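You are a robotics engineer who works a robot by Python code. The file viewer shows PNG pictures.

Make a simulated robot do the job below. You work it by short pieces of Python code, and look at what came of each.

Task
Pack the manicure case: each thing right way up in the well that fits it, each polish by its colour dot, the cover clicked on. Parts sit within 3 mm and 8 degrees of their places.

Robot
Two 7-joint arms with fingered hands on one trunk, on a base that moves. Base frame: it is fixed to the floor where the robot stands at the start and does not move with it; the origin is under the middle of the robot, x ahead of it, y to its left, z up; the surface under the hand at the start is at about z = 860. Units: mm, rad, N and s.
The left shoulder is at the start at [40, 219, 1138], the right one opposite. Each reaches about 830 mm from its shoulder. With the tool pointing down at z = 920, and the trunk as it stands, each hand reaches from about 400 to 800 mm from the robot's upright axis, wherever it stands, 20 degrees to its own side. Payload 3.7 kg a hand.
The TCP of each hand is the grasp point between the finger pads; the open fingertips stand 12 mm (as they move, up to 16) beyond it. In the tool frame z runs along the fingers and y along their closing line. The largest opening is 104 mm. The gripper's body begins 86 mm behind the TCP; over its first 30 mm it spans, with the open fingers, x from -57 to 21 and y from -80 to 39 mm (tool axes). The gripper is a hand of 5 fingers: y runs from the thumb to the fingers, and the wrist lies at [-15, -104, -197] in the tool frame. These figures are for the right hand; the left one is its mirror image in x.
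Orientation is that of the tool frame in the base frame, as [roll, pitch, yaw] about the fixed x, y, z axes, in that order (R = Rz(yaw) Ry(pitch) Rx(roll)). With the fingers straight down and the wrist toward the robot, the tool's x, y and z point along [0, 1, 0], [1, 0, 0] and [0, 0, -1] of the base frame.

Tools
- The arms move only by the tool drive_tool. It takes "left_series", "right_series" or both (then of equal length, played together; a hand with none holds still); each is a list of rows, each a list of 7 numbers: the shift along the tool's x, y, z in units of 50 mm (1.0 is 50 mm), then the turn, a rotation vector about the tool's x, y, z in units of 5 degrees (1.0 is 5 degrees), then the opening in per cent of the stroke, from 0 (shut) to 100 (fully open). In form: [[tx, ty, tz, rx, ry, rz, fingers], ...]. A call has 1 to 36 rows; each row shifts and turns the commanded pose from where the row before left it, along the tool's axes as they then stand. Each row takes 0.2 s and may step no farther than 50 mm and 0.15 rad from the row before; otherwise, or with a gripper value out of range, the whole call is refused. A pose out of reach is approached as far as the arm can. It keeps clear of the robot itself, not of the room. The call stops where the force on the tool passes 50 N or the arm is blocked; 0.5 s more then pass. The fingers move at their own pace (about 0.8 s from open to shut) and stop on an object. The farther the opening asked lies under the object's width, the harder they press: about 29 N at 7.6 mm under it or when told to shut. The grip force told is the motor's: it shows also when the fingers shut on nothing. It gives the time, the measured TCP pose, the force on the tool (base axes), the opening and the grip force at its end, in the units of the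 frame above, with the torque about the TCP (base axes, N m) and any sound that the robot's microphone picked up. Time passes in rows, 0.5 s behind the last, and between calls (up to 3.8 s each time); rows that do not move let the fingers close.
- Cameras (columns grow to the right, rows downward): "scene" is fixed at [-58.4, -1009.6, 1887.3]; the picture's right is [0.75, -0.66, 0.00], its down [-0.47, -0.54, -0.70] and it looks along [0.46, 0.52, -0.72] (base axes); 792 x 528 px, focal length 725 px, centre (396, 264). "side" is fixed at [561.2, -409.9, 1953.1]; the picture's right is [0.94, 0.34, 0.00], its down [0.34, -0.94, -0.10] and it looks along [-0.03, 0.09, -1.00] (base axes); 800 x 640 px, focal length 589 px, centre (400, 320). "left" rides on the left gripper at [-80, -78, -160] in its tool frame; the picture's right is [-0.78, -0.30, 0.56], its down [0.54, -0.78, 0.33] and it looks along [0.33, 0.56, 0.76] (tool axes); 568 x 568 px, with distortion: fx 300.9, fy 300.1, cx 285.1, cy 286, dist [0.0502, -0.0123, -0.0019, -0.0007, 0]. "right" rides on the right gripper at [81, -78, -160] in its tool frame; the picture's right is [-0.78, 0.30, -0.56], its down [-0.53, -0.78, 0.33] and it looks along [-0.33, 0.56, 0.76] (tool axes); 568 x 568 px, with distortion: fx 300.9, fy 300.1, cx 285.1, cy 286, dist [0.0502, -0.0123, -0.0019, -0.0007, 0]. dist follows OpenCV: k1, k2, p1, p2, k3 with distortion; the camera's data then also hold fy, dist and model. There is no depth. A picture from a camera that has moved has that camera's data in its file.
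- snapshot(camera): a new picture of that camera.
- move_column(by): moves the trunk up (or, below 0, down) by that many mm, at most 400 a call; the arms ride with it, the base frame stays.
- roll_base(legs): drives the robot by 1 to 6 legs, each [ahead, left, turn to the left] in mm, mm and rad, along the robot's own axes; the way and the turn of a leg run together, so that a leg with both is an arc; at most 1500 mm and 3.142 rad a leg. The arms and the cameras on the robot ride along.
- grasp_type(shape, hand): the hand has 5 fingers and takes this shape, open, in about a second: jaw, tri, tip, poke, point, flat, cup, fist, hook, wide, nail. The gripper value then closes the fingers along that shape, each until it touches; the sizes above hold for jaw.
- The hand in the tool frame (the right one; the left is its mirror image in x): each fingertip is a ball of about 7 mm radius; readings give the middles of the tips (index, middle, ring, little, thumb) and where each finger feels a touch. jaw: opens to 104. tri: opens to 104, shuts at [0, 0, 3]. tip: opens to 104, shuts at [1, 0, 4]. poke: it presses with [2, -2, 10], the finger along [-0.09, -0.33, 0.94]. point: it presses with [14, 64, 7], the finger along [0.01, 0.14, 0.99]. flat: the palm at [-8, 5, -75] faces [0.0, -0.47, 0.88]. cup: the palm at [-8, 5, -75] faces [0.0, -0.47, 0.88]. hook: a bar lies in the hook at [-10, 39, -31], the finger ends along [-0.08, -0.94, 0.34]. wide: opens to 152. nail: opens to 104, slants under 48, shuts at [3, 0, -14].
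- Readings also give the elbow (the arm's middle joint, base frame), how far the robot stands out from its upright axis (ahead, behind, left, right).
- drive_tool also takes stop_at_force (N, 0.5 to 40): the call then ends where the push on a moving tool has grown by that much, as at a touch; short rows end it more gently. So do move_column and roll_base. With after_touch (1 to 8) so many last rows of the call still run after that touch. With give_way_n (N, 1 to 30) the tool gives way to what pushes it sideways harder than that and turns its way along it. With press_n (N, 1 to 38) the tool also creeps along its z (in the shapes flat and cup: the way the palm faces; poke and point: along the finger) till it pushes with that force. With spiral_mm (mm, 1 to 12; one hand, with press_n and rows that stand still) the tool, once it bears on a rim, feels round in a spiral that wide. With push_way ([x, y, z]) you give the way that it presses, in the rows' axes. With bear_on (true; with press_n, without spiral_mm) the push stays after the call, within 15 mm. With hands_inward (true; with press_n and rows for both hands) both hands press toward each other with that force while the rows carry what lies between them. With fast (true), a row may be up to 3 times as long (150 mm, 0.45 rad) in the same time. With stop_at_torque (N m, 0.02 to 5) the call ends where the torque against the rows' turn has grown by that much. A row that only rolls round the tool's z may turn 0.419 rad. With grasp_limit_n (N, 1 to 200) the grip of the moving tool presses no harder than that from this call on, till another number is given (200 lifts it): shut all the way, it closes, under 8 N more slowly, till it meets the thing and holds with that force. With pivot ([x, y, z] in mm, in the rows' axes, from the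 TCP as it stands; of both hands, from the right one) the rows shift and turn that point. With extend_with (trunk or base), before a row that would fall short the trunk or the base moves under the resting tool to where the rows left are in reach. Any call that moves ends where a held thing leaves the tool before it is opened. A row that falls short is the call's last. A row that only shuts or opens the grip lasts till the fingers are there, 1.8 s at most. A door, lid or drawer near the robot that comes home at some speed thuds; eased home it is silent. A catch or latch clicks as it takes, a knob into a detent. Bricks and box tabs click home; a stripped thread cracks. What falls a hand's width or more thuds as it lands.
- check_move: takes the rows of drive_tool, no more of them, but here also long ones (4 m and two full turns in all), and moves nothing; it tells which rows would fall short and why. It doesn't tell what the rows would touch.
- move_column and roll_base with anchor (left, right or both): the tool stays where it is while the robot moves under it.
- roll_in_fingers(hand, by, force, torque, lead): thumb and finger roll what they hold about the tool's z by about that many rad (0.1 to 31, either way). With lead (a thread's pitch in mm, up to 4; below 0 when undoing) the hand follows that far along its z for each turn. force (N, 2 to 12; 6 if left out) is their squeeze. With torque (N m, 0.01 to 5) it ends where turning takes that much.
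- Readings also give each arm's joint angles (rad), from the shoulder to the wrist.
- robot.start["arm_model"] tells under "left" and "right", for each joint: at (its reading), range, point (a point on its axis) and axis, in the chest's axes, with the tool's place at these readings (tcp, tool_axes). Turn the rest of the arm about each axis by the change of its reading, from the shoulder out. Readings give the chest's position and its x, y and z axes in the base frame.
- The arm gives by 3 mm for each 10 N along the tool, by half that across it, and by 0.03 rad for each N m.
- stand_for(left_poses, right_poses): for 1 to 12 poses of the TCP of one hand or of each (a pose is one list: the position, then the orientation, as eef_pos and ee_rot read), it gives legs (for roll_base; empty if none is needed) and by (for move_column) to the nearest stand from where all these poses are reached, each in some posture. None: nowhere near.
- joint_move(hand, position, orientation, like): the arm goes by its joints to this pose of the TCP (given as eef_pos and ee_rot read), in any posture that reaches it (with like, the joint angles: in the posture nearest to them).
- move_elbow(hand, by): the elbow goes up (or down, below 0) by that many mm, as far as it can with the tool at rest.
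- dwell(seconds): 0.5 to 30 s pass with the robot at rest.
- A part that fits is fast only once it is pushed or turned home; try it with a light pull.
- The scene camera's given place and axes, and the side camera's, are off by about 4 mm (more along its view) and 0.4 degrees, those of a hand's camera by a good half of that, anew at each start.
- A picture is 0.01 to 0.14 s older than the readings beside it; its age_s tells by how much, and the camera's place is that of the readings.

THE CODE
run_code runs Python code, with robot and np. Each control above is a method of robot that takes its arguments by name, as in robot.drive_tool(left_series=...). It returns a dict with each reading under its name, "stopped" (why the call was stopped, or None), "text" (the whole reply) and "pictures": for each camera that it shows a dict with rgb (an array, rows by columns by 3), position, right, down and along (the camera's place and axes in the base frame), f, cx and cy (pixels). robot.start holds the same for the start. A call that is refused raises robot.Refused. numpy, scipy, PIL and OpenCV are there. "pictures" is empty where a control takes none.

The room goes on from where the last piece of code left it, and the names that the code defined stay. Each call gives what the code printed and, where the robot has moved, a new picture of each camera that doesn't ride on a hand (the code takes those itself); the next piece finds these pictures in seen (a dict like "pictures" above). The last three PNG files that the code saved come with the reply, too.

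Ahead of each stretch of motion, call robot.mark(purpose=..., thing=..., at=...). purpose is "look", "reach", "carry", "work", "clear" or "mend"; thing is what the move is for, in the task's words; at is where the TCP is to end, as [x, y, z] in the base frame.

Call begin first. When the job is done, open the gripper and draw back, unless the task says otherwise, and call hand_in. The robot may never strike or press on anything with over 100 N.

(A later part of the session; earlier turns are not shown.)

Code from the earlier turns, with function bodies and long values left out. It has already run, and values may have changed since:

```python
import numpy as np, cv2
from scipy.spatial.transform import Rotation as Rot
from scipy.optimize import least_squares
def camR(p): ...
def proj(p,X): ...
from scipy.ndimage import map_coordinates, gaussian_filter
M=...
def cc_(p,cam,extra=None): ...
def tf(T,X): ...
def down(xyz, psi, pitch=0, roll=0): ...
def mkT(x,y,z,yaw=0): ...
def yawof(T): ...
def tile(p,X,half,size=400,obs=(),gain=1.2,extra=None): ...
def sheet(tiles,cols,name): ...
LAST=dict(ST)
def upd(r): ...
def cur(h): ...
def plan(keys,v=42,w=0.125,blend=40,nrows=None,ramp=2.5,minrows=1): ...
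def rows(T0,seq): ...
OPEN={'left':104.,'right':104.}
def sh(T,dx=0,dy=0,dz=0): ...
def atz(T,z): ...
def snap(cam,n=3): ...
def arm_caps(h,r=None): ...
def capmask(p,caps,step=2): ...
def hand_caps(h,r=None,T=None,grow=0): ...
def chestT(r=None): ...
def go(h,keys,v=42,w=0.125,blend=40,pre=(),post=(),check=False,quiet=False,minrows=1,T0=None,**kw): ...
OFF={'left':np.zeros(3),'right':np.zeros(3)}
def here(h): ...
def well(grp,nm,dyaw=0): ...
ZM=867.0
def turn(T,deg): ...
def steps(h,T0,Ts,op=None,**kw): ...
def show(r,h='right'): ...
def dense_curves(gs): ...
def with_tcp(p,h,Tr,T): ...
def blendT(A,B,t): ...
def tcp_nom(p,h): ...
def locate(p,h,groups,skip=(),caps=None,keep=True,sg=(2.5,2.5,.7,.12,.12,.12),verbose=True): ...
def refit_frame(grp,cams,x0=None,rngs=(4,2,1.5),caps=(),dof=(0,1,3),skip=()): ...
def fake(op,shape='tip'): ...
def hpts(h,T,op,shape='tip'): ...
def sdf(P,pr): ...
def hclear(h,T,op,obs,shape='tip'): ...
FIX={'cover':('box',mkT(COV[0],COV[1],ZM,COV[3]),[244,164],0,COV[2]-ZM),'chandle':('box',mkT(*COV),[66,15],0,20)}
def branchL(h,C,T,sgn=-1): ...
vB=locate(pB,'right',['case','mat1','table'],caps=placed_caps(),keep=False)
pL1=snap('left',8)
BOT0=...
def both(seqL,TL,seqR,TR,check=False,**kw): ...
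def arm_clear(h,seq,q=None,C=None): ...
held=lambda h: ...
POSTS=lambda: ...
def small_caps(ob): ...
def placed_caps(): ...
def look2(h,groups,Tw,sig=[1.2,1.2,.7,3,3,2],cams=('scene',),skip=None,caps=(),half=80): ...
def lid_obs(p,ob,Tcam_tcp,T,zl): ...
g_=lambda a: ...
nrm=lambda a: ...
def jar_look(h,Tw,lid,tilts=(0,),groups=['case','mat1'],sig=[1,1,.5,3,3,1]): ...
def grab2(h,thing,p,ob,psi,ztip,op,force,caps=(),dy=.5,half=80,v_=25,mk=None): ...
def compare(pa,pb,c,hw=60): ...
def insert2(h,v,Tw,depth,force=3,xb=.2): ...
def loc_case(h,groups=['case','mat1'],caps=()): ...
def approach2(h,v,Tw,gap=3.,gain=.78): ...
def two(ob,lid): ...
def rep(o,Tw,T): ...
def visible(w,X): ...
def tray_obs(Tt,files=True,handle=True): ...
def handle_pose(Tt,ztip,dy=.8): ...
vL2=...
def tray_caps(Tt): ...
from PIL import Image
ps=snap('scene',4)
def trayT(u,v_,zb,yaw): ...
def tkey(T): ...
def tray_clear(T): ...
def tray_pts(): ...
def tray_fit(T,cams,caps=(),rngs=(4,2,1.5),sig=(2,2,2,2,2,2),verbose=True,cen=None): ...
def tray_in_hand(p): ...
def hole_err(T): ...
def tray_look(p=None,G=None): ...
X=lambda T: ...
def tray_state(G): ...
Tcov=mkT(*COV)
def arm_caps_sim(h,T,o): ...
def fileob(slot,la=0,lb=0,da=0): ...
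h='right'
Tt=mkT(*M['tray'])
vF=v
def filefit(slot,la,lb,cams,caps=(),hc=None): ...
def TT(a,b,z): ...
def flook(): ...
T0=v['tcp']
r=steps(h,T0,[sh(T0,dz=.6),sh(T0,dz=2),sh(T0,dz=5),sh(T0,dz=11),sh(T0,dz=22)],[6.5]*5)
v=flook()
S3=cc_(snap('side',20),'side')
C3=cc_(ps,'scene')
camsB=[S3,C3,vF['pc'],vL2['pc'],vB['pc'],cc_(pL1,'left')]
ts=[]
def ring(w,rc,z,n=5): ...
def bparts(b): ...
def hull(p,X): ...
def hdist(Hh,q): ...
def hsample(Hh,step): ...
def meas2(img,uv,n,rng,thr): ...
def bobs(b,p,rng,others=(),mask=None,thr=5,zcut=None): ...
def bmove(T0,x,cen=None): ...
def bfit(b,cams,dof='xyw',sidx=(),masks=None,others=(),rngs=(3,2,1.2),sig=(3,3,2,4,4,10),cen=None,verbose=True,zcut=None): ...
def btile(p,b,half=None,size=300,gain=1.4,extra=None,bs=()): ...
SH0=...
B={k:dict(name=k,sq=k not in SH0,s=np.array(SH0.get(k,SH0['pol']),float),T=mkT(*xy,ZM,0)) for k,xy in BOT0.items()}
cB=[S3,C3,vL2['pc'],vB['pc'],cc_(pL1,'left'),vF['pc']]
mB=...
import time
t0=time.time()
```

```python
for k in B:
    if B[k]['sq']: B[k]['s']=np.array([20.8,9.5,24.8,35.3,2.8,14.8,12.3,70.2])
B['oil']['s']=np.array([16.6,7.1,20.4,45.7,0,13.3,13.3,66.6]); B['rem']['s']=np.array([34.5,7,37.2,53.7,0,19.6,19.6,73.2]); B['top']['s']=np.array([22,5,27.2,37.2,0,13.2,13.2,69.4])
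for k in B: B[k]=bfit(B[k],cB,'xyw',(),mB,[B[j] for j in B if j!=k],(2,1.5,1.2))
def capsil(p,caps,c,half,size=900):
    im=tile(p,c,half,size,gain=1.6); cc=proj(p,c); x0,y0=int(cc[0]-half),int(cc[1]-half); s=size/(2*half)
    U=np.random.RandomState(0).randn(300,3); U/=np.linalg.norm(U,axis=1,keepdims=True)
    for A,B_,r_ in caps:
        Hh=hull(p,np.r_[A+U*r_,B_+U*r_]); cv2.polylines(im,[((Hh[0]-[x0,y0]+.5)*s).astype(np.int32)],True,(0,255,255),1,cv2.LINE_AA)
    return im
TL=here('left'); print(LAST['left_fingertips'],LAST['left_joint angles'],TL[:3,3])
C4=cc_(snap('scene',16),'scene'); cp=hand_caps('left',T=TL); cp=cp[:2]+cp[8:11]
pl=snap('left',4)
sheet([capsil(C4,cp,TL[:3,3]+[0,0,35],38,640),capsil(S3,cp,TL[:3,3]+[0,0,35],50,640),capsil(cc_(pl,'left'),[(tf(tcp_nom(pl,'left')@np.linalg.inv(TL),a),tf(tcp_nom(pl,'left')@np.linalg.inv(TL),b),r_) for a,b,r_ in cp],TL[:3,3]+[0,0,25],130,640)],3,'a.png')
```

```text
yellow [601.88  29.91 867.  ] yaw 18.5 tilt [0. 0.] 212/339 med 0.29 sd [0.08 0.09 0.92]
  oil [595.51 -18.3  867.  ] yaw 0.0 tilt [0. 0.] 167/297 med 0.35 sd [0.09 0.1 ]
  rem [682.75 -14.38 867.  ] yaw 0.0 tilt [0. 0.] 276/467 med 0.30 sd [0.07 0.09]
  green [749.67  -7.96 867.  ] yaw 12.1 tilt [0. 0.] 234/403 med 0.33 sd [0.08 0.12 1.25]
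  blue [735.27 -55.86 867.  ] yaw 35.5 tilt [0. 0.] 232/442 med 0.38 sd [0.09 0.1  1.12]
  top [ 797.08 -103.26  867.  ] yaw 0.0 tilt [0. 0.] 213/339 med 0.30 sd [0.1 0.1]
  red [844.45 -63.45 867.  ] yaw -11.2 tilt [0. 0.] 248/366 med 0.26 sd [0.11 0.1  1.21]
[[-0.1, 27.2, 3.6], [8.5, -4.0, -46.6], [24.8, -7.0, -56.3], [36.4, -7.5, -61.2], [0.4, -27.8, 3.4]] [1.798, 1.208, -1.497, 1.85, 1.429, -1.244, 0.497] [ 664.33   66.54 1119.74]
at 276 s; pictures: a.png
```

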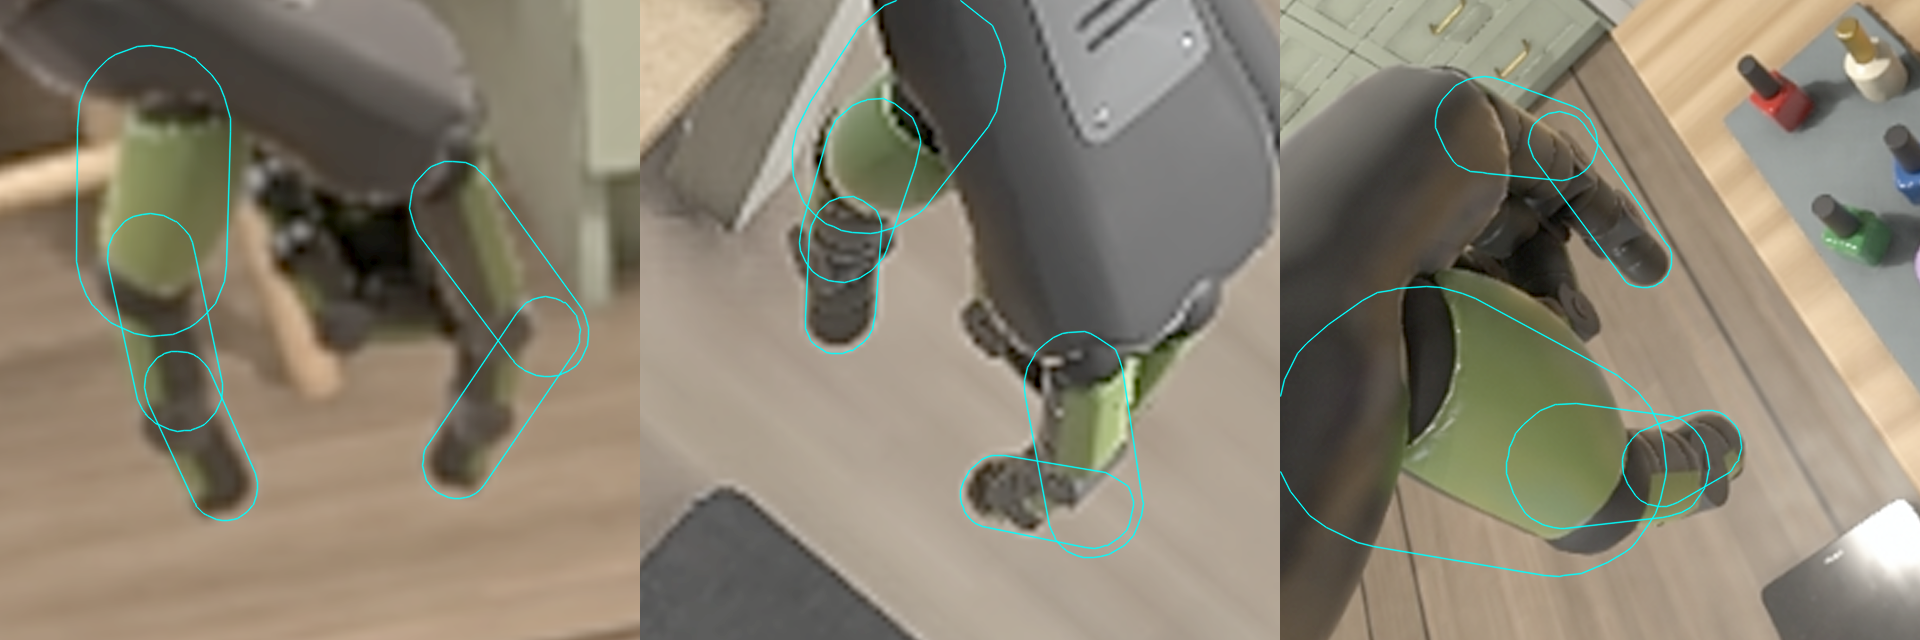

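```python
h='left'
WD=13.5
def bwell(k): return sh(well('tray',k),dz=-WD)
def bprims(k,T=None):
    b=B[k]; T=b['T'] if T is None else T; s=b['s']
    return {k+'.body':('box' if b['sq'] else 'cyl',T,[s[2],s[2]],0,s[3]),k+'.cap':('cyl',T,[s[5],s[5]],s[3],s[7])}
ZG={k:B[k]['s'][7]-(11 if k not in('rem','oil') else 8.5) for k in B}   # height of tip centres on the bottle
def bgrip(k,psi,T=None):
    T=B[k]['T'] if T is None else T; return down([*T[:2,3],T[2,3]+ZG[k]+3.5],psi)
def hclearL(T,op,obs):
    P,R=hpts('left',T,op,'tip'); y=op/2+7.5; P=np.r_[P,tf(T,np.array([[0,y+11,-6],[0,-y-10,-9.]]))]; R=np.r_[R,8.5,9]
    d={k:(sdf(P,pr)-R).min() for k,pr in obs.items()}; k=min(d,key=d.get); return round(float(d[k]),1),k
order=['yellow','oil','blue','top','green','rem','red']
C=chestT(); psis=np.arange(-120,31,15)
print('psi   ',psis)
for i,k in enumerate(order):
    obs=tray_obs(Tt)
    for j in order[:i]: obs.update(bprims(j,bwell(j)))
    for j in order[i+1:]: obs.update(bprims(j))
    d=B[k]['s'][6]
    for nm,Tb,op in (('pick',B[k]['T'],d+14),('put ',bwell(k),d+11)):
        cl=[hclearL(bgrip(k,ps_,Tb),op,obs)[0] for ps_ in psis]; br=[branchL(h,C,bgrip(k,ps_,Tb)) for ps_ in psis]
        print(k,nm,'clear',np.round(cl).astype(int).tolist(),'margin',[round(float(b_[0]),2) if b_ else None for b_ in br])
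```

```text
psi    [-120 -105  -90  -75  -60  -45  -30  -15    0   15   30]
yellow pick clear [8, 3, 3, 8, 14, 22, 29, 32, 34, 29, 23] margin [0.6, 0.77, 0.79, 0.67, 0.56, 0.47, 0.4, 0.36, 0.36, 0.39, 0.3]
yellow put  clear [23, 20, 19, 21, 26, 22, 19, 19, 21, 24, 22] margin [0.78, 0.84, 0.74, 0.65, 0.59, 0.56, 0.54, 0.46, 0.42, 0.38, 0.32]
oil pick clear [14, 15, 18, 22, 28, 31, 38, 33, 27, 26, 20] margin [0.64, 0.8, 0.78, 0.66, 0.55, 0.47, 0.41, 0.39, 0.4, 0.36, 0.3]
oil put  clear [-9, -9, -5, 3, 10, 8, 8, 9, 13, 7, -1] margin [0.66, 0.77, 0.83, 0.86, 0.86, 0.77, 0.64, 0.53, 0.45, 0.39, 0.34]
blue pick clear [5, 3, 6, 12, 19, 16, 17, 17, 13, 11, 11] margin [None, 0.56, 0.75, 0.92, 1.03, 1.04, 0.96, 0.83, 0.68, 0.54, 0.43]
blue put  clear [2, 3, 8, 15, 12, 8, 5, 5, 7, 9, 12] margin [0.75, 0.83, 0.71, 0.61, 0.54, 0.5, 0.5, 0.47, 0.42, 0.38, 0.35]
top pick clear [18, 24, 32, 37, 27, 19, 15, 15, 18, 18, 14] margin [None, None, None, 0.31, 0.7, 0.88, 0.89, 0.86, 0.79, 0.66, 0.55]
top put  clear [-1, 1, 7, 14, 12, 9, 8, 8, 10, 12, 9] margin [0.62, 0.76, 0.88, 0.94, 0.86, 0.8, 0.67, 0.55, 0.46, 0.4, 0.35]
green pick clear [30, 36, 42, 41, 35, 30, 24, 19, 17, 17, 20] margin [None, 0.45, 0.69, 0.87, 1.02, 1.07, 1.01, 0.89, 0.74, 0.59, 0.46]
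green put  clear [2, 3, 8, 10, 7, 6, 5, 6, 9, 14, 12] margin [0.71, 0.83, 0.71, 0.6, 0.52, 0.47, 0.45, 0.47, 0.42, 0.38, 0.35]
rem pick clear [55, 55, 57, 62, 69, 78, 88, 82, 74, 67, 62] margin [0.48, 0.64, 0.81, 0.97, 0.92, 0.82, 0.75, 0.71, 0.62, 0.48, 0.38]
rem put  clear [4, 6, 12, 19, 27, 34, 40, 37, 30, 24, 16] margin [0.57, 0.72, 0.85, 0.93, 0.85, 0.78, 0.71, 0.58, 0.48, 0.41, 0.36]
red pick clear [130, 139, 150, 162, 150, 132, 124, 125, 134, 132, 134] margin [None, None, None, None, None, 0.47, 0.68, 0.76, 0.76, 0.66, 0.42]
red put  clear [2, 3, 8, 15, 24, 25, 19, 19, 24, 19, 12] margin [0.66, 0.8, 0.73, 0.61, 0.52, 0.46, 0.43, 0.43, 0.42, 0.37, 0.34]
at 276 s; pictures: none, as the robot has not moved
```

```python
PSI=dict(yellow=-13,oil=-48,blue=-5,top=-50,green=-28,rem=-42,red=-28); PPUT=dict(oil=-55,top=-65,rem=-40)
NAME=dict(yellow='yellow polish',blue='blue polish',green='green polish',red='red polish',oil='orange oil bottle',top='top coat bottle',rem='remover bottle')
BPL=[]
def bobsts(ex=()):
    obs=tray_obs(Tt)
    for j in B:
        if j not in ex: obs.update(bprims(j))
    return obs
def bop(k): return float(round(B[k]['s'][6]+15))
def bhover(k): return sh(bgrip(k,PSI[k]),dz=B[k]['s'][7]-ZG[k]+9+11)
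TL=here('left'); TR=v['tcp']; OFF['right']=TR[:3,3]-cur('right')[:3,3]
HC=down([*Tcov[:2,3],1052],67.85)
seqR=plan([(TR,6.5),(sh(TR,dz=45),20),(atz(blendT(TR,HC,.6),1060),36),(HC,36)],v=40,w=.125,blend=45)
Hn=bhover('yellow'); seqL=plan([(TL,40),(atz(blendT(TL,Hn,.92),1010),bop('yellow')),(Hn,bop('yellow'))],v=40,w=.125,blend=50)
o_=dict(bobsts(),cover=FIX['cover'],chandle=FIX['chandle'])
print([hclear('right',T,op,o_,'tri') for T,op in seqR]); print([hclearL(T,op,o_) for T,op in seqL]); arm_clear('right',seqR); arm_clear('left',seqL)
if both(seqL,TL,seqR,TR,check=True):
    robot.mark(purpose='reach',thing='yellow polish',at=list(map(float,bgrip('yellow',PSI['yellow'])[:3,3])))
    r=both(seqL,TL,seqR,TR)
    p=snap('left',5); Image.fromarray(p['rgb']).resize((1136,1136),Image.LANCZOS).save('c.png')
```

```text
[(18.7, 'fileB'), (39.3, 'fileA'), (56.7, 'fileB'), (56.2, 'cover'), (52.2, 'cover'), (39.9, 'chandle'), (28.6, 'chandle'), (28.2, 'chandle'), (29.6, 'chandle')]
[(169.8, 'rem.cap'), (149.4, 'yellow.cap'), (114.3, 'yellow.cap'), (78.7, 'yellow.cap'), (44.5, 'yellow.cap'), (22.8, 'yellow.cap'), (15.8, 'yellow.cap')]
  arm: forearm 119 upper 116 end 178 200 elbow z [1156, 1166, 1173, 1173, 1173, 1172, 1172, 1171, 1171] err 0.0 margin 0.50
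  arm: forearm 395 upper 490 end 395 490 elbow z [1240, 1235, 1229, 1221, 1211, 1203, 1200] err 0.0 margin 0.33
9 rows every row is in reach
left fingertips at the last pose, as now bent (base frame): [[628.0, 22.0, 957.0], [600.0, 38.0, 1008.0], [601.0, 54.0, 1018.0], [602.0, 65.0, 1023.0], [574.0, 35.0, 958.0]]
right fingertips at the last pose, as now bent (base frame): [[469.0, -443.0, 1047.0], [485.0, -448.0, 1
t=279.1 left [601.93  29.34 960.04] psi -13.1 zax [0.17 0.08] F [0.2, -0.4, 0.2] open 28.4 grip 0.1 elb [ 425.  346. 1202.] stop: None
    err [ 0.05 -0.57 -0.66]
t=279.1 right [ 471.42 -453.87 1051.84] psi 67.8 zax [0.03 0.08] F [0.8, -0.2, 0.1] open 32.1 grip 0.0 elb [ 161. -578. 1167.] stop: None
    err [-1.78  0.63 -0.16]
at 279 s; pictures: scene, side, c.png
```

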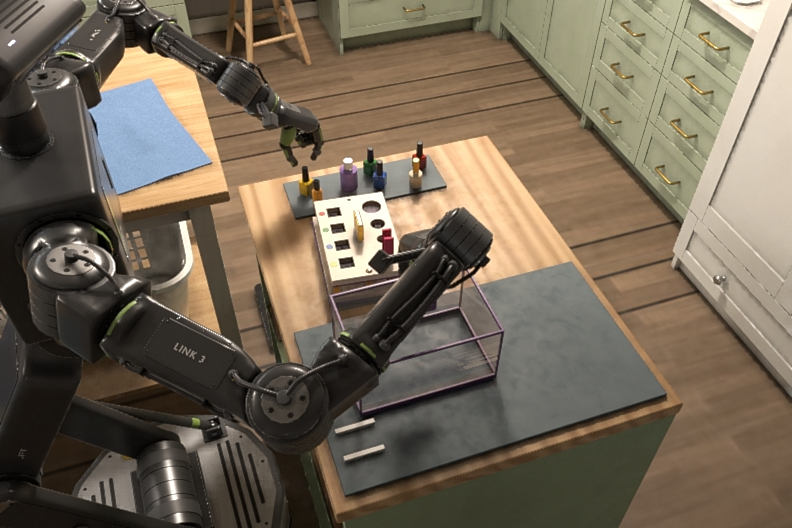

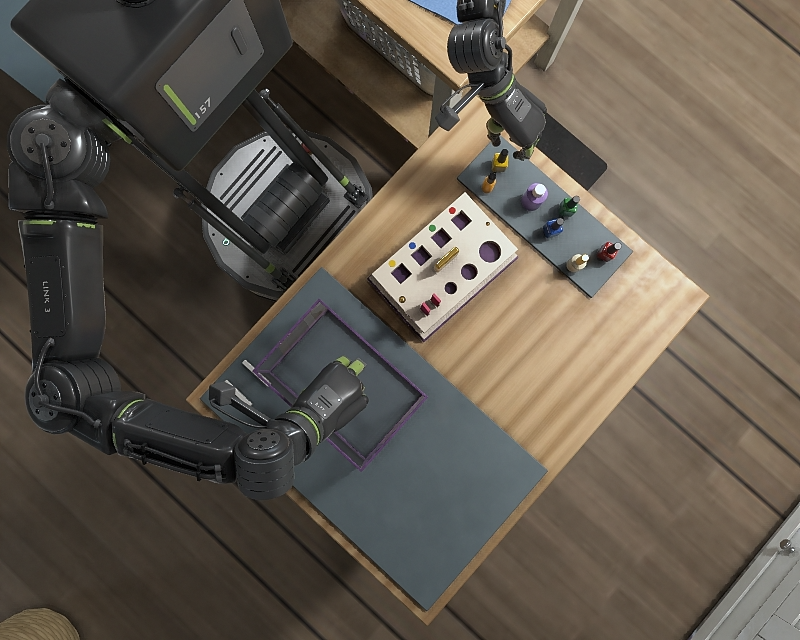

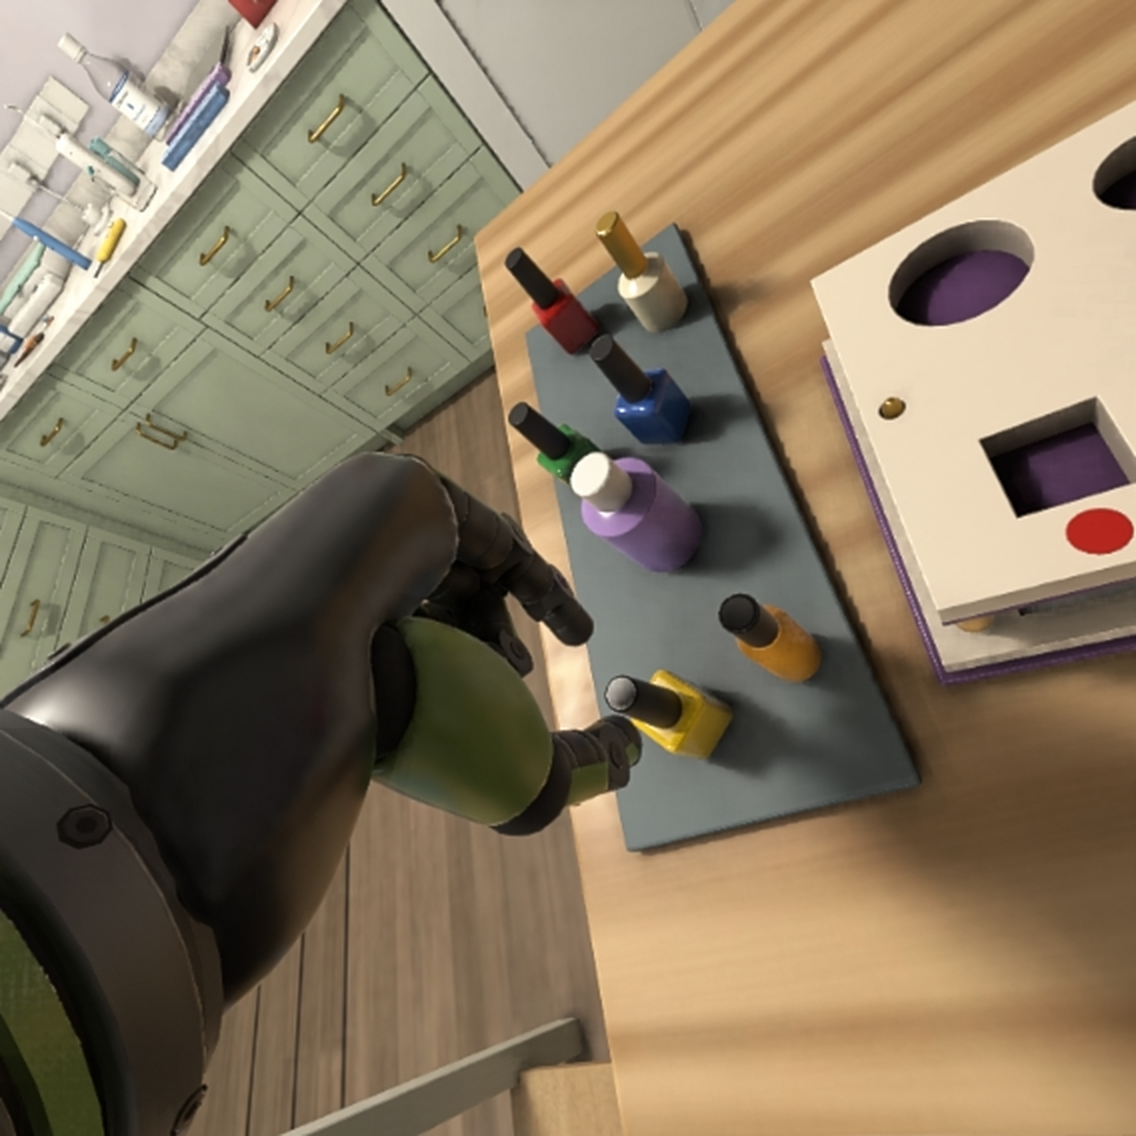

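```python
h='left'
def bot_caps(ex=()):
    out=[]
    for k,b in B.items():
        if k in ex: continue
        s=b['s']; T=b['T']; out+=[(tf(T,[0,0,8]),tf(T,[0,0,s[3]-7]),s[2]*(.75 if b['sq'] else .62)),(tf(T,[0,0,s[3]]),tf(T,[0,0,s[7]-3]),s[5]*.62)]
    return out
def lloc(p,groups=('tray','mat1'),extra=(),ex=()):
    return locate(p,'left',list(groups),['tray.s1','tray.s2','tray.h1','tray.h2']+['tray.'+k for k in BPL],caps=bot_caps(ex)+tray_caps(Tt)+list(extra),keep=False)
def hmask(v,h='left',grow=1): return capmask(v['pc'],hand_caps(h,T=v['tcp'],grow=grow),4)
v=lloc(p); vY=v
S4=cc_(snap('side',12),'side'); C4=cc_(snap('scene',12),'scene')
refit_frame('tray',[S4,C4],caps=arm_caps('right')+tray_caps(Tt),skip=('tray.s1','tray.s2','tray.h1','tray.h2')); Tt=mkT(*M['tray'])
fb=filefit('s2',0,0,[S4]); fa=filefit('s1',0,0,[S4])
for k in B:
    oth=[B[j] for j in B if j!=k]
    o=bfit(B[k],[v['pc']],'xyw',(),[hmask(v)],oth,(3,2,1.2),verbose=False); print(k,'this view alone: d',(o['T']-B[k]['T'])[:2,3],'yaw %.1f'%yawof(o['T']),o['score'],o['n'])
    B[k]=bfit(B[k],cB+[v['pc']],'xyw',(),mB+[hmask(v)],oth,(2,1.2))
sheet([btile(v['pc'],B[k],size=450) for k in B],4,'a.png')
```

```text
located: 235/339 pts, med 0.25 px; tcp [603.19  29.93 958.75] d [ 1.29  1.85 -1.07 -0.07 -0.05 -0.11]
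tray [ 567.88 -190.23  923.27   61.6 ] 1040 med 0.16
fA pos [ 565.   -283.99  946.63] yaw 90.8 tilt [-27.25 -50.39] d [ 0.11  0.05 -0.01 -1.09 -0.01] dims [] sd [0.27 0.4  0.4  0.54 0.47] [(0, 34, 0.17)]
  foot (a,b,z) [ -0.01  -0.14 -13.51] top [ 1.21  0.55 60.28] lean a,b (deg) [0.95 0.53] twist 0.0
fA pos [ 576.35 -263.19  946.67] yaw 173.4 tilt [-27.25 -50.4 ] d [ 0.03  0.05 -0.01 -0.03 -0.28] dims [] sd [0.31 0.4  0.4  0.51 0.47] [(0, 34, 0.25)]
  foot (a,b,z) [  0.07  -0.03 -13.51] top [-0.06  0.31 60.29] lean a,b (deg) [-0.1   0.26] twist -0.0
yellow this view alone: d [-0.31  0.6 ] yaw 20.6 83 127
  yellow [601.82  30.1  867.  ] yaw 18.2 tilt [0. 0.] 284/458 med 0.30 sd [0.06 0.06 0.63]
oil this view alone: d [0.12 0.77] yaw 0.0 70 110
  oil [595.53 -17.74 867.  ] yaw 0.0 tilt [0. 0.] 213/388 med 0.36 sd [0.07 0.06]
rem this view alone: d [0.18 0.78] yaw 0.0 69 143
  rem [682.84 -14.08 867.  ] yaw 0.0 tilt [0. 0.] 317/587 med 0.36 sd [0.07 0.07]
green this view alone: d [-0.62  0.85] yaw 10.9 76 86
  green [749.84  -7.36 867.  ] yaw 11.8 tilt [0. 0.] 294/490 med 0.32 sd [0.07 0.08 1.04]
blue this view alone: d [0.06 0.81] yaw 36.4 91 115
  blue [735.37 -55.36 867.  ] yaw 37.5 tilt [0. 0.] 283/547 med 0.38 sd [0.08 0.07 1.03]
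top this view alone: d [-0.31  1.18] yaw 0.0 66 106
  top [ 797.21 -102.86  867.  ] yaw 0.0 tilt [0. 0.] 232/443 med 0.39 sd [0.09 0.09]
red this view alone: d [-0.36  0.99] yaw -8.4 79 101
  red [844.79 -62.95 867.  ] yaw -10.9 tilt [0. 0.] 278/467 med 0.28 sd [0.1  0.08 0.99]
at 279 s; pictures: a.png
```

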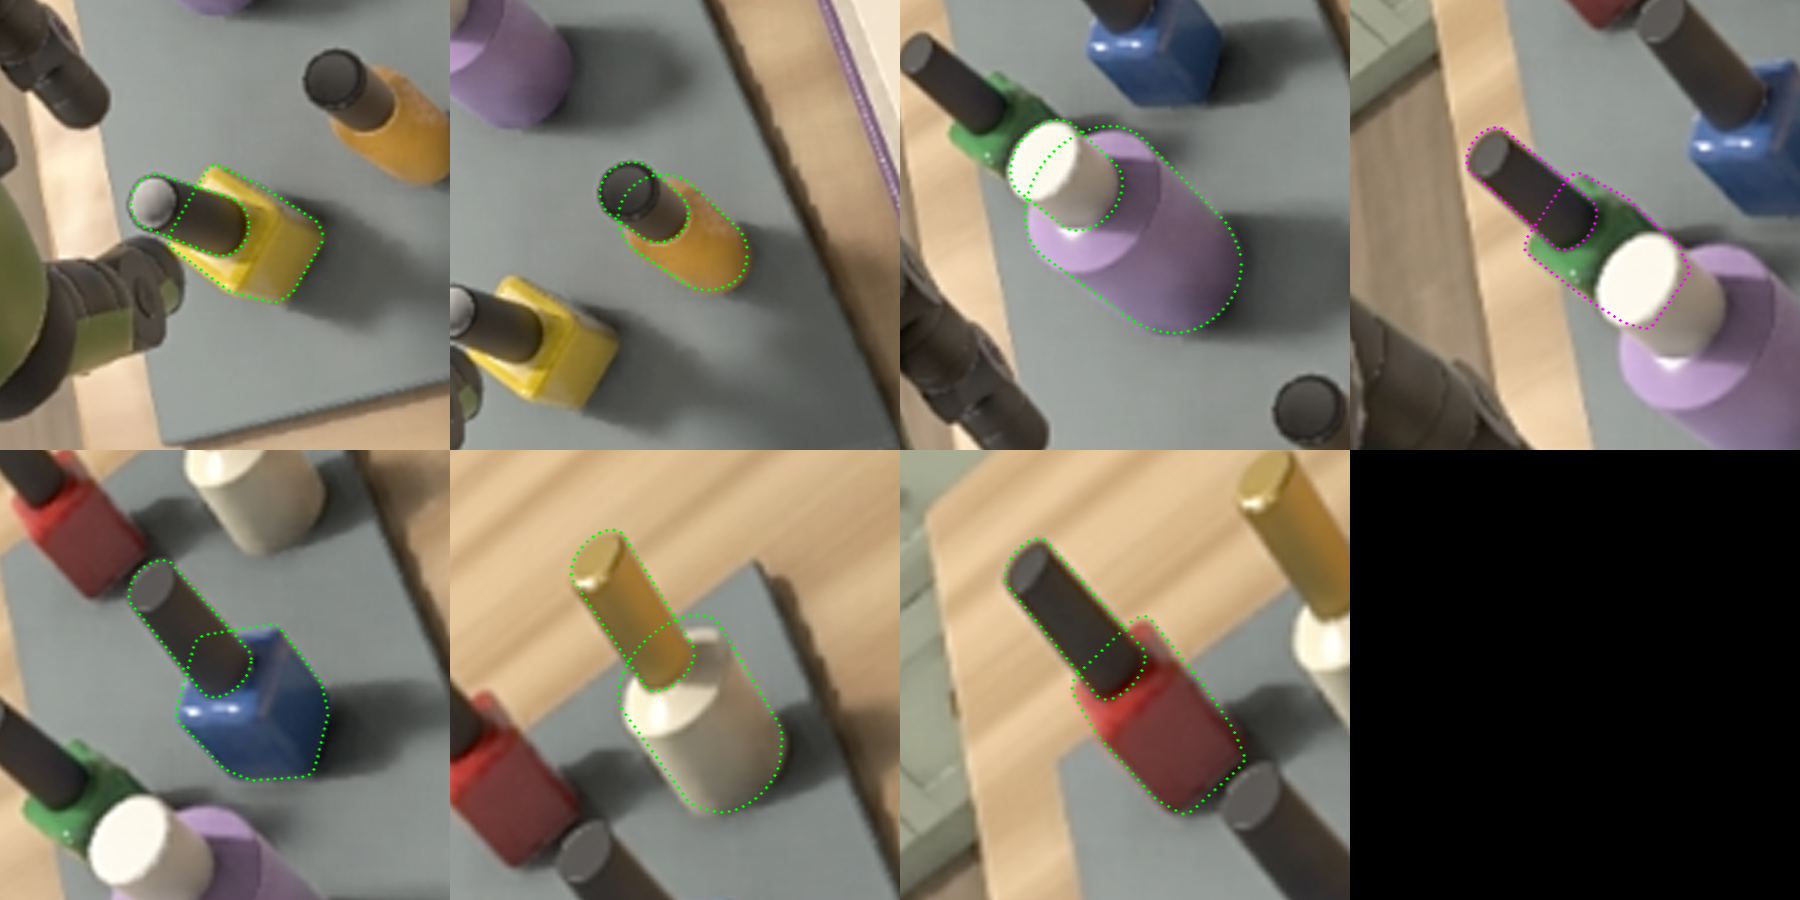

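```python
def bloc(p,k,verbose=True):
    Tr=tcp_nom(p,h); Tl=cur(h); T=blendT(Tr,Tl,.4); v=dict(p=p,tcp=T,pc=with_tcp(p,h,Tr,T)); b=dict(B[k],T=sh(B[k]['T'],-OFF[h][0],-OFF[h][1],0)); m_=hmask(v); oth=[B[j] for j in B if j!=k]
    os_=[bfit(b_,[v['pc']],'xyz',(),[m_],oth,(4,2.5,1.5,1.2),sig=(2,2,.6,1,1,1),verbose=False) for b_ in (b,B[k])]; o=max(os_,key=lambda o:o['score'])
    T=sh(T,*(B[k]['T'][:3,3]-o['T'][:3,3])); OFF[h]=T[:3,3]-Tl[:3,3]
    if verbose: print('  tcp by',k,T[:3,3],'off',OFF[h],o['score'],o['n'])
    return dict(p=p,tcp=T,pc=with_tcp(p,h,Tr,T))
def inhand(p,k,G,T=None,dof='xyzrpw',sig=(1,1,.7,3,3,6),zcut=None,extra=(),oth=True):
    Tr=tcp_nom(p,h); T=Tr if T is None else T; v=dict(p=p,tcp=T,pc=with_tcp(p,h,Tr,T)); m_=capmask(v['pc'],hand_caps(h,T=T,grow=.5)+list(extra),4); best=None
    for dy in (0,1.2,-1.2):
        o=bfit(dict(B[k],T=sh(T@G,*(T[:3,1]*dy))),[v['pc']],dof,(),[m_],[B[j] for j in B if j!=k] if oth else (),(4,2.5,1.5,1.2),sig=sig,cen=T[:3,3],verbose=False,zcut=zcut)
        if best is None or o['score']>best['score']: best=o
    o=best; G2=np.linalg.inv(T)@o['T']; print('  in hand: foot',G2[:3,3],'cap',tf(G2,[0,0,ZG[k]]),'tilt',np.degrees(G2[:2,2]),'yaw %.1f'%yawof(o['T']),'world tilt',np.degrees(o['T'][:2,2]),o['score'],o['n']); return v,o,G2
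def bgrab(k,p,force=4.5):
    op=bop(k); Tp=bgrip(k,PSI[k]); Tp[:3,3]+=Tp[:3,1]*.3; robot.mark(purpose='reach',thing=NAME[k],at=list(map(float,Tp[:3,3])))
    v=bloc(p,k); T1=sh(Tp,dz=1.5); T1[:2,3]=v['tcp'][:2,3]+.85*(T1[:2,3]-v['tcp'][:2,3]); r=go(h,[(T1,op)],v=25,T0=v['tcp'],quiet=True)
    v1=bloc(snap(h,4),k); e=(Tp-v1['tcp'])[:3,3]; print('  to go',e,'in tool',e@Tp[:3,:3],'touch',r.get('left_touch'))
    if np.hypot(*e[:2])>4: print('TOO FAR'); return None
    T2=Tp.copy(); T2[:2,3]-=.2*e[:2]
    r=upd(robot.drive_tool(left_series=rows(v1['tcp'],[(T2,op),(T2,op),(T2,0)]),grasp_limit_n=force)); OPEN[h]=0; show(r,h); print(r['left_fingertips'][0],r['left_fingertips'][4])
    p=snap(h,5); T=blendT(tcp_nom(p,h),cur(h),.4); T[:2,3]=here(h)[:2,3]; T[2,3]=.7*T[2,3]+.3*Tp[2,3]; OFF[h]=T[:3,3]-cur(h)[:3,3]
    v2,o,G=inhand(p,k,np.linalg.inv(T)@B[k]['T'],T); BG[k]=G; PG[k]=p
    return v2,o
BG={}; PG={}
v2,o=bgrab('yellow',p)
sheet([btile(v2['pc'],o,80,900)],1,'a.png')
```

```text
tcp by yellow [603.05  29.22 959.67] off [ 0.55  0.72 -0.23] 73 124
  tcp by yellow [601.86  31.24 931.7 ] off [-0.64  1.34 -0.9 ] 82 128
  to go [ 0.25 -1.2  -2.  ] in tool [-1.12  0.52  2.  ] touch None
t=281.9 left [601.66  30.54 929.5 ] psi -13.2 zax [-0.31  0.07] F [-0.1, -0.5, 0.2] open 9.7 grip 4.5 elb [ 426.  346. 1192.] stop: None
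    ['left_mean force: [-0.09, -0.04, 0.01]', 'left_touch: [[-0.4, 8.0, 3.9], -, -, -, [0.1, -5.2, 4.1]]']
[-0.4, 13.4, 3.9] [-0.6, -10.8, 3.1]
  in hand: foot [-0.33  0.34 63.15] cap [ 0.12 -0.2   3.96] tilt [ 0.44 -0.52] yaw 17.1 world tilt [-0.16  0.52] 74 109
at 282 s; pictures: scene, side, a.png
```

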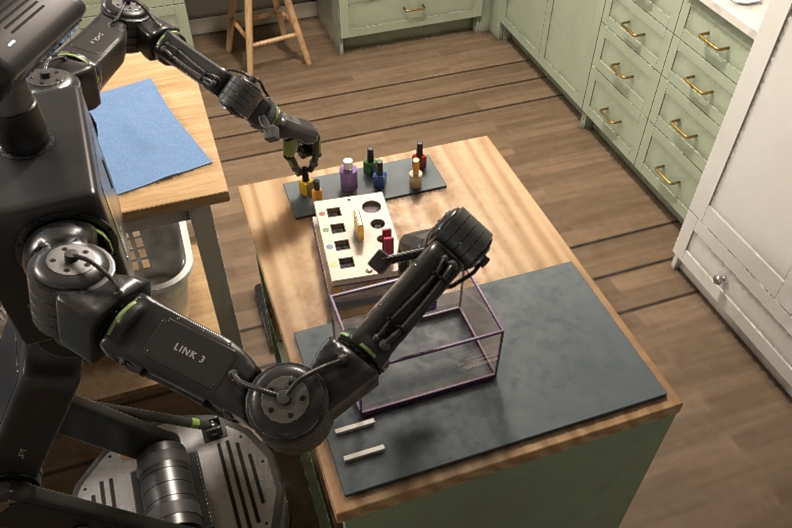

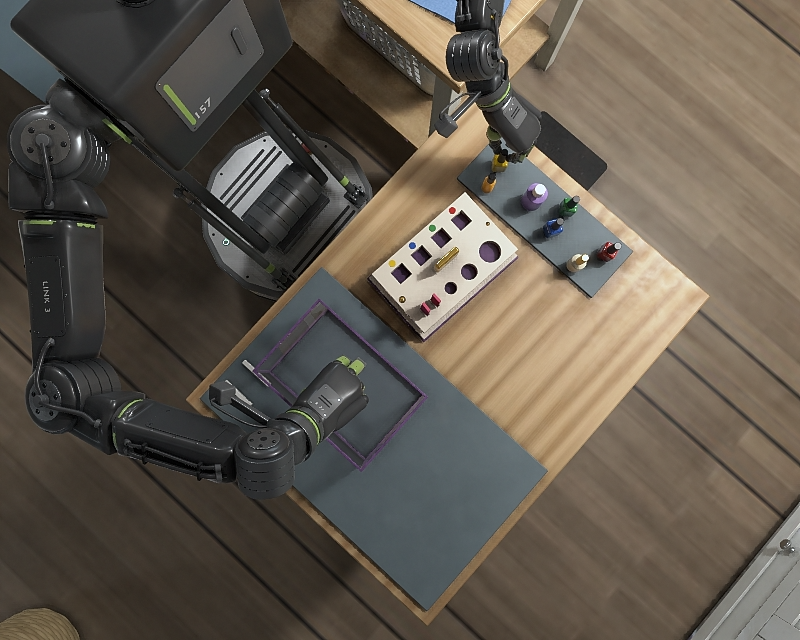

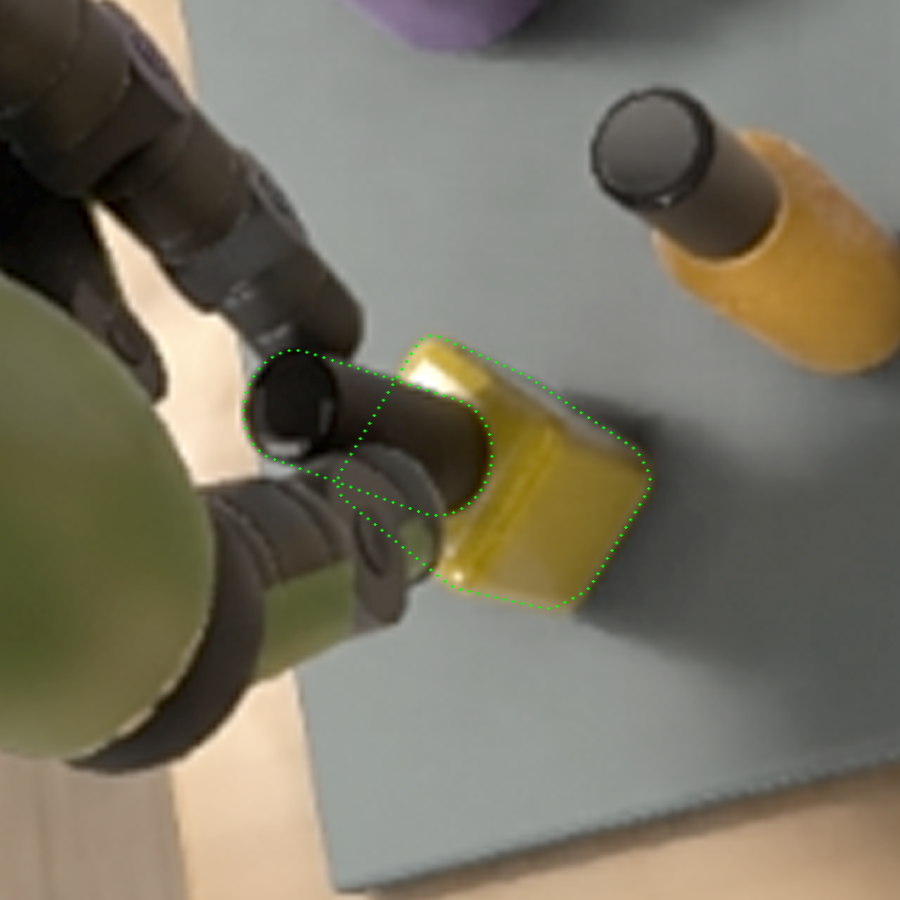

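```python
def body_clear(k,T,obs):
    P=tf(T,np.concatenate([V[::3] for V in bparts(B[k])])); dd={j:sdf(P,pr).min() for j,pr in obs.items()}; j=min(dd,key=dd.get); return round(float(dd[j]),1),j
def bput(k,T0,G,gap,psi=None):
    # TCP pose (tool straight down) that puts the bottle's foot over its well
    W=bwell(k); ps0=np.degrees(np.arctan2(T0[1,1],T0[0,1])); Tu=down(T0[:3,3],ps0)
    if B[k]['sq']:
        d=(yawof(W)-yawof(Tu@G))%90; want=(psi if psi is not None else ps0)-ps0; d+=90*np.round((want-d)/90)
    else: d=0 if psi is None else psi-ps0
    T=turn(Tu,d); T[:3,3]+=W[:3,3]+[0,0,WD+gap]-tf(T@G,[0,0,0]); return T
def bcarry(k,T0,psi,zf=958,via=(),v_=32):
    G=BG[k]; Th=bput(k,T0,G,11,psi); zc=zf+ZG[k]+3.5; obs=dict(bobsts([k]),cover=FIX['cover'],chandle=FIX['chandle'])
    a=atz(T0,zc); b=atz(Th,zc); keys=[(a,0)]
    for t,xy in via: m=blendT(a,b,t); m[:2,3]=xy; keys.append((m,0))
    keys+=[(b,0),(Th,0)]
    seq=plan([(T0,0)]+keys,v=v_,w=.1,blend=45); arm_clear(h,seq)
    mo=min(body_clear(k,T@G,obs) for T,_ in seq[:-1]); mh=min(hclearL(T,B[k]['s'][6],obs) for T,_ in seq); print(len(seq),'rows',mo,mh,'psi %.1f'%np.degrees(np.arctan2(Th[1,1],Th[0,1])))
    t=robot.check_move(left_series=rows(T0,seq))['text']
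    if mo[0]<8 or mh[0]<6 or 'every row is in reach' not in t: print('NOT MOVED',t[:200]); return None
    robot.mark(purpose='carry',thing=NAME[k],at=list(map(float,sh(Th,dz=-11-WD)[:3,3])))
    OFF[h]=T0[:3,3]-cur(h)[:3,3]; r=upd(robot.drive_tool(left_series=rows(T0,seq))); show(r,h); print('   err',(here(h)-Th)[:3,3]); return r
def blook(k,name='a.png',cams=('scene',),inwell=False):
    p=snap(h,6); Tb=here(h)@BG[k]; s=B[k]['s']
    v=lloc(p,['tray'],[(tf(Tb,[0,0,8]),tf(Tb,[0,0,s[3]-7]),s[2]*(.8 if B[k]['sq'] else .66)),(tf(Tb,[0,0,s[3]]),tf(Tb,[0,0,s[7]]),s[5]*.7)],[k])
    zc=max(0,Tt[2,3]+1.5-(v['tcp']@BG[k])[2,3]) if inwell else None
    _,o,G=inhand(p,k,BG[k],v['tcp'],zcut=zc,extra=tray_caps(Tt)[:2])
    cs=[v['pc']]+[cc_(snap(c,10),c) for c in cams]; ms=[capmask(c,hand_caps(h,T=v['tcp'],grow=.5 if i==0 else 2.5)+tray_caps(Tt)+([] if i==0 else arm_caps('right')),4) for i,c in enumerate(cs)]
    o=bfit(o,cs,'xyzrpw',(),ms,[B[j] for j in B if j!=k],(2.5,1.5,1.2),sig=(1,1,.7,3,3,6),cen=v['tcp'][:3,3],zcut=zc); G=np.linalg.inv(v['tcp'])@o['T']; BG[k]=G
    D=np.linalg.inv(bwell(k))@o['T']; print('  vs well: foot',D[:3,3],'shoulder',tf(D,[0,0,s[3]])[:2],'yaw %.1f'%((yawof(D)+45)%90-45),'tilt',np.degrees(D[:2,2]),'| in hand cap',tf(G,[0,0,ZG[k]]),'tilt',np.degrees(G[:2,2]))
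    Xw=dense_curves(['tray'])['tray.'+k][0]
    sheet([btile(cs[0],o,90,900,extra=Xw)]+[btile(c,o,30,900,extra=Xw) for c in cs[1:2]],2,name); return v,o
k='yellow'
r=bcarry(k,v2['tcp'],-60)
if r and not r['stopped']: v,o=blook(k)
```

```text
arm: forearm 234 upper 463 end 234 463 elbow z [1192, 1198, 1208, 1217, 1221, 1222, 1222, 1223, 1224, 1224, 1224, 1224, 1222, 1214, 1211] err 0.0 margin 0.31
15 rows (17.0, 'tray') (34.1, 'oil.cap') psi -58.7
t=285.6 left [ 498.96 -239.66  998.8 ] psi -58.5 zax [-0.15  0.02] F [-1.0, 0.9, -0.6] open 8.5 grip 4.1 elb [ 512.  149. 1210.] stop: None
    ['left_touch: [[0.5, 8.0, 3.6], -, -, -, [-0.8, -4.8, 3.7]]']
   err [-2.97 -3.35  1.37]
  located: 213/351 pts, med 0.24 px; tcp [ 499.4  -239.96  999.51] d [-0.39  1.41 -0.24  0.04 -0.01 -0.06]
  in hand: foot [ 0.06 -0.59 63.19] cap [0.   0.28 4.  ] tilt [-0.06  0.84] yaw -26.2 world tilt [ 0.48 -0.91] 64 100
  yellow [ 499.3  -239.31  935.61] yaw -25.8 tilt [ 0.82 -1.09] 81/141 med 0.27 sd [0.31 0.2  0.41 0.31 0.3  0.91]
  vs well: foot [-3.43  1.01 25.83] shoulder [-3.78  0.24] yaw 2.6 tilt [-0.57 -1.24] | in hand cap [0.4  0.81 4.72] tilt [0.14 1.17]
at 286 s; pictures: scene, side, a.png
```

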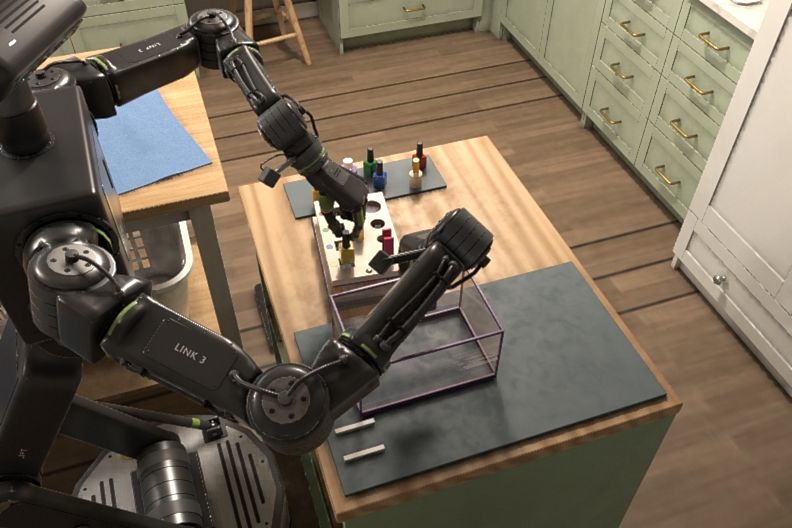

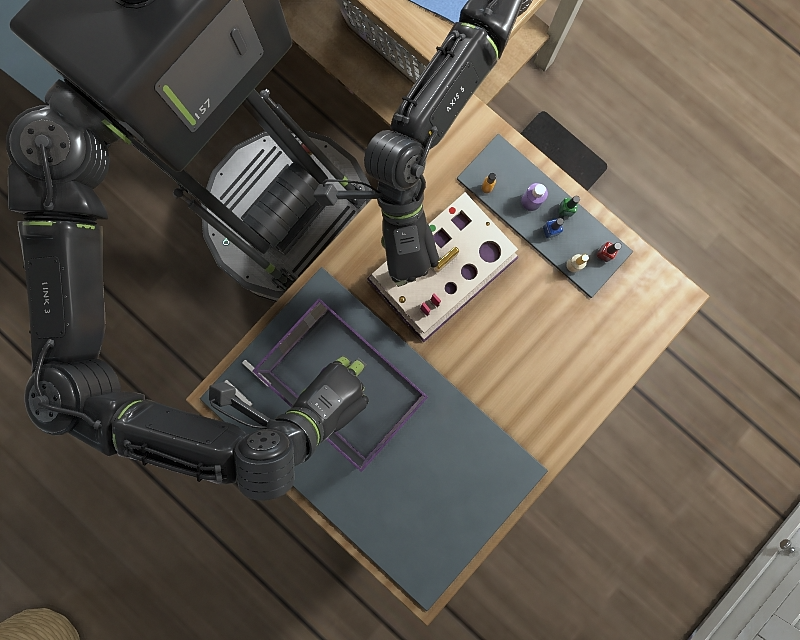

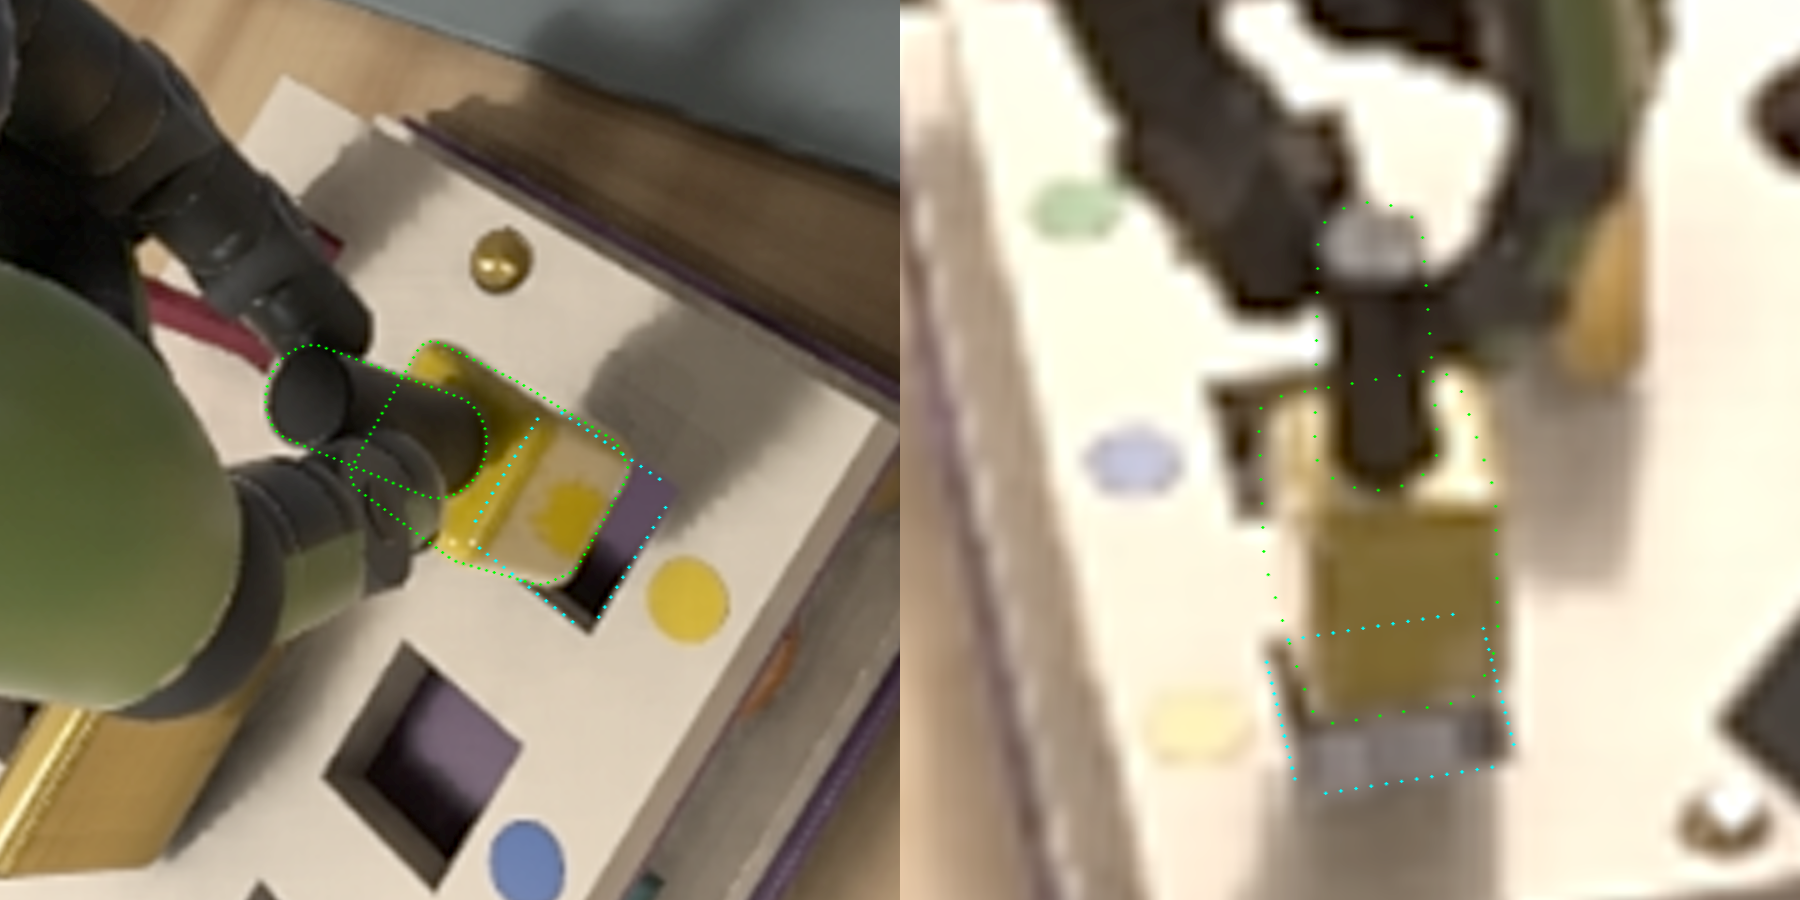

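```python
def bdown(k,v,gap,gain=.8,force=2.5,ygain=.8):
    T0=v['tcp']; G=BG[k]; W=bwell(k); Tb=T0@G; d=(((yawof(W)-yawof(Tb))+45)%90-45)*ygain if B[k]['sq'] else 0
    T=turn(T0,d); e=W[:3,3]-tf(T@G,[0,0,7]); g0=Tb[2,3]-Tt[2,3]; T[:2,3]+=gain*e[:2]; z0=T0[2,3]; z1=z0-(g0-gap)
    if g0>5: Ts=[atz(blendT(T0,T,.6),z0-g0*.2),atz(T,z0-g0*.55)]
    else: Ts=[atz(T,z0-.8)]
    zs=Ts[-1][2,3]; n=int(np.ceil((zs-z1)/4)); Ts+=[atz(T,z) for z in np.linspace(zs,z1,n+1)[1:]]
    r=steps(h,T0,Ts,stop_at_force=force); print('   foot now %.1f over the floor'%((here(h)@G)[2,3]-W[2,3])); return r
r=bdown(k,v,-2.5); v,o=blook(k,inwell=True)
```

```text
t=287.2 left [ 502.5  -235.66  988.51] psi -60.7 zax [ 0.14 -0.02] F [-1.0, 1.3, 1.1] open 8.5 grip 4.3 elb [ 510.  151. 1206.] stop: stopped in row 5 (left hand): the force on the tool changed by as much as was asked; the c
    ['left_touch: [[-0.1, 7.8, 4.2], -, -, -, [0.0, -4.9, 4.1]]']
   foot now 14.8 over the floor
  located: 184/330 pts, med 0.24 px; tcp [ 502.23 -237.49  987.  ] d [ 0.63  1.19  0.52  0.06 -0.03 -0.03]
  in hand: foot [-0.52  0.63 63.89] cap [0.52 0.47 4.7 ] tilt [ 1.01 -0.16] yaw -28.1 world tilt [0.69 0.65] 75 99
  yellow [ 502.66 -238.51  922.17] yaw -28.2 tilt [0.93 0.65] 101/139 med 0.21 sd [0.29 0.15 0.38 0.21 0.25 0.81]
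  vs well: foot [-1.12 -1.56 12.4 ] shoulder [-0.5  -1.88] yaw 0.2 tilt [ 1.01 -0.51] | in hand cap [1.04 0.98 5.65] tilt [ 1.22 -0.04]
at 287 s; pictures: scene, side, a.png
```

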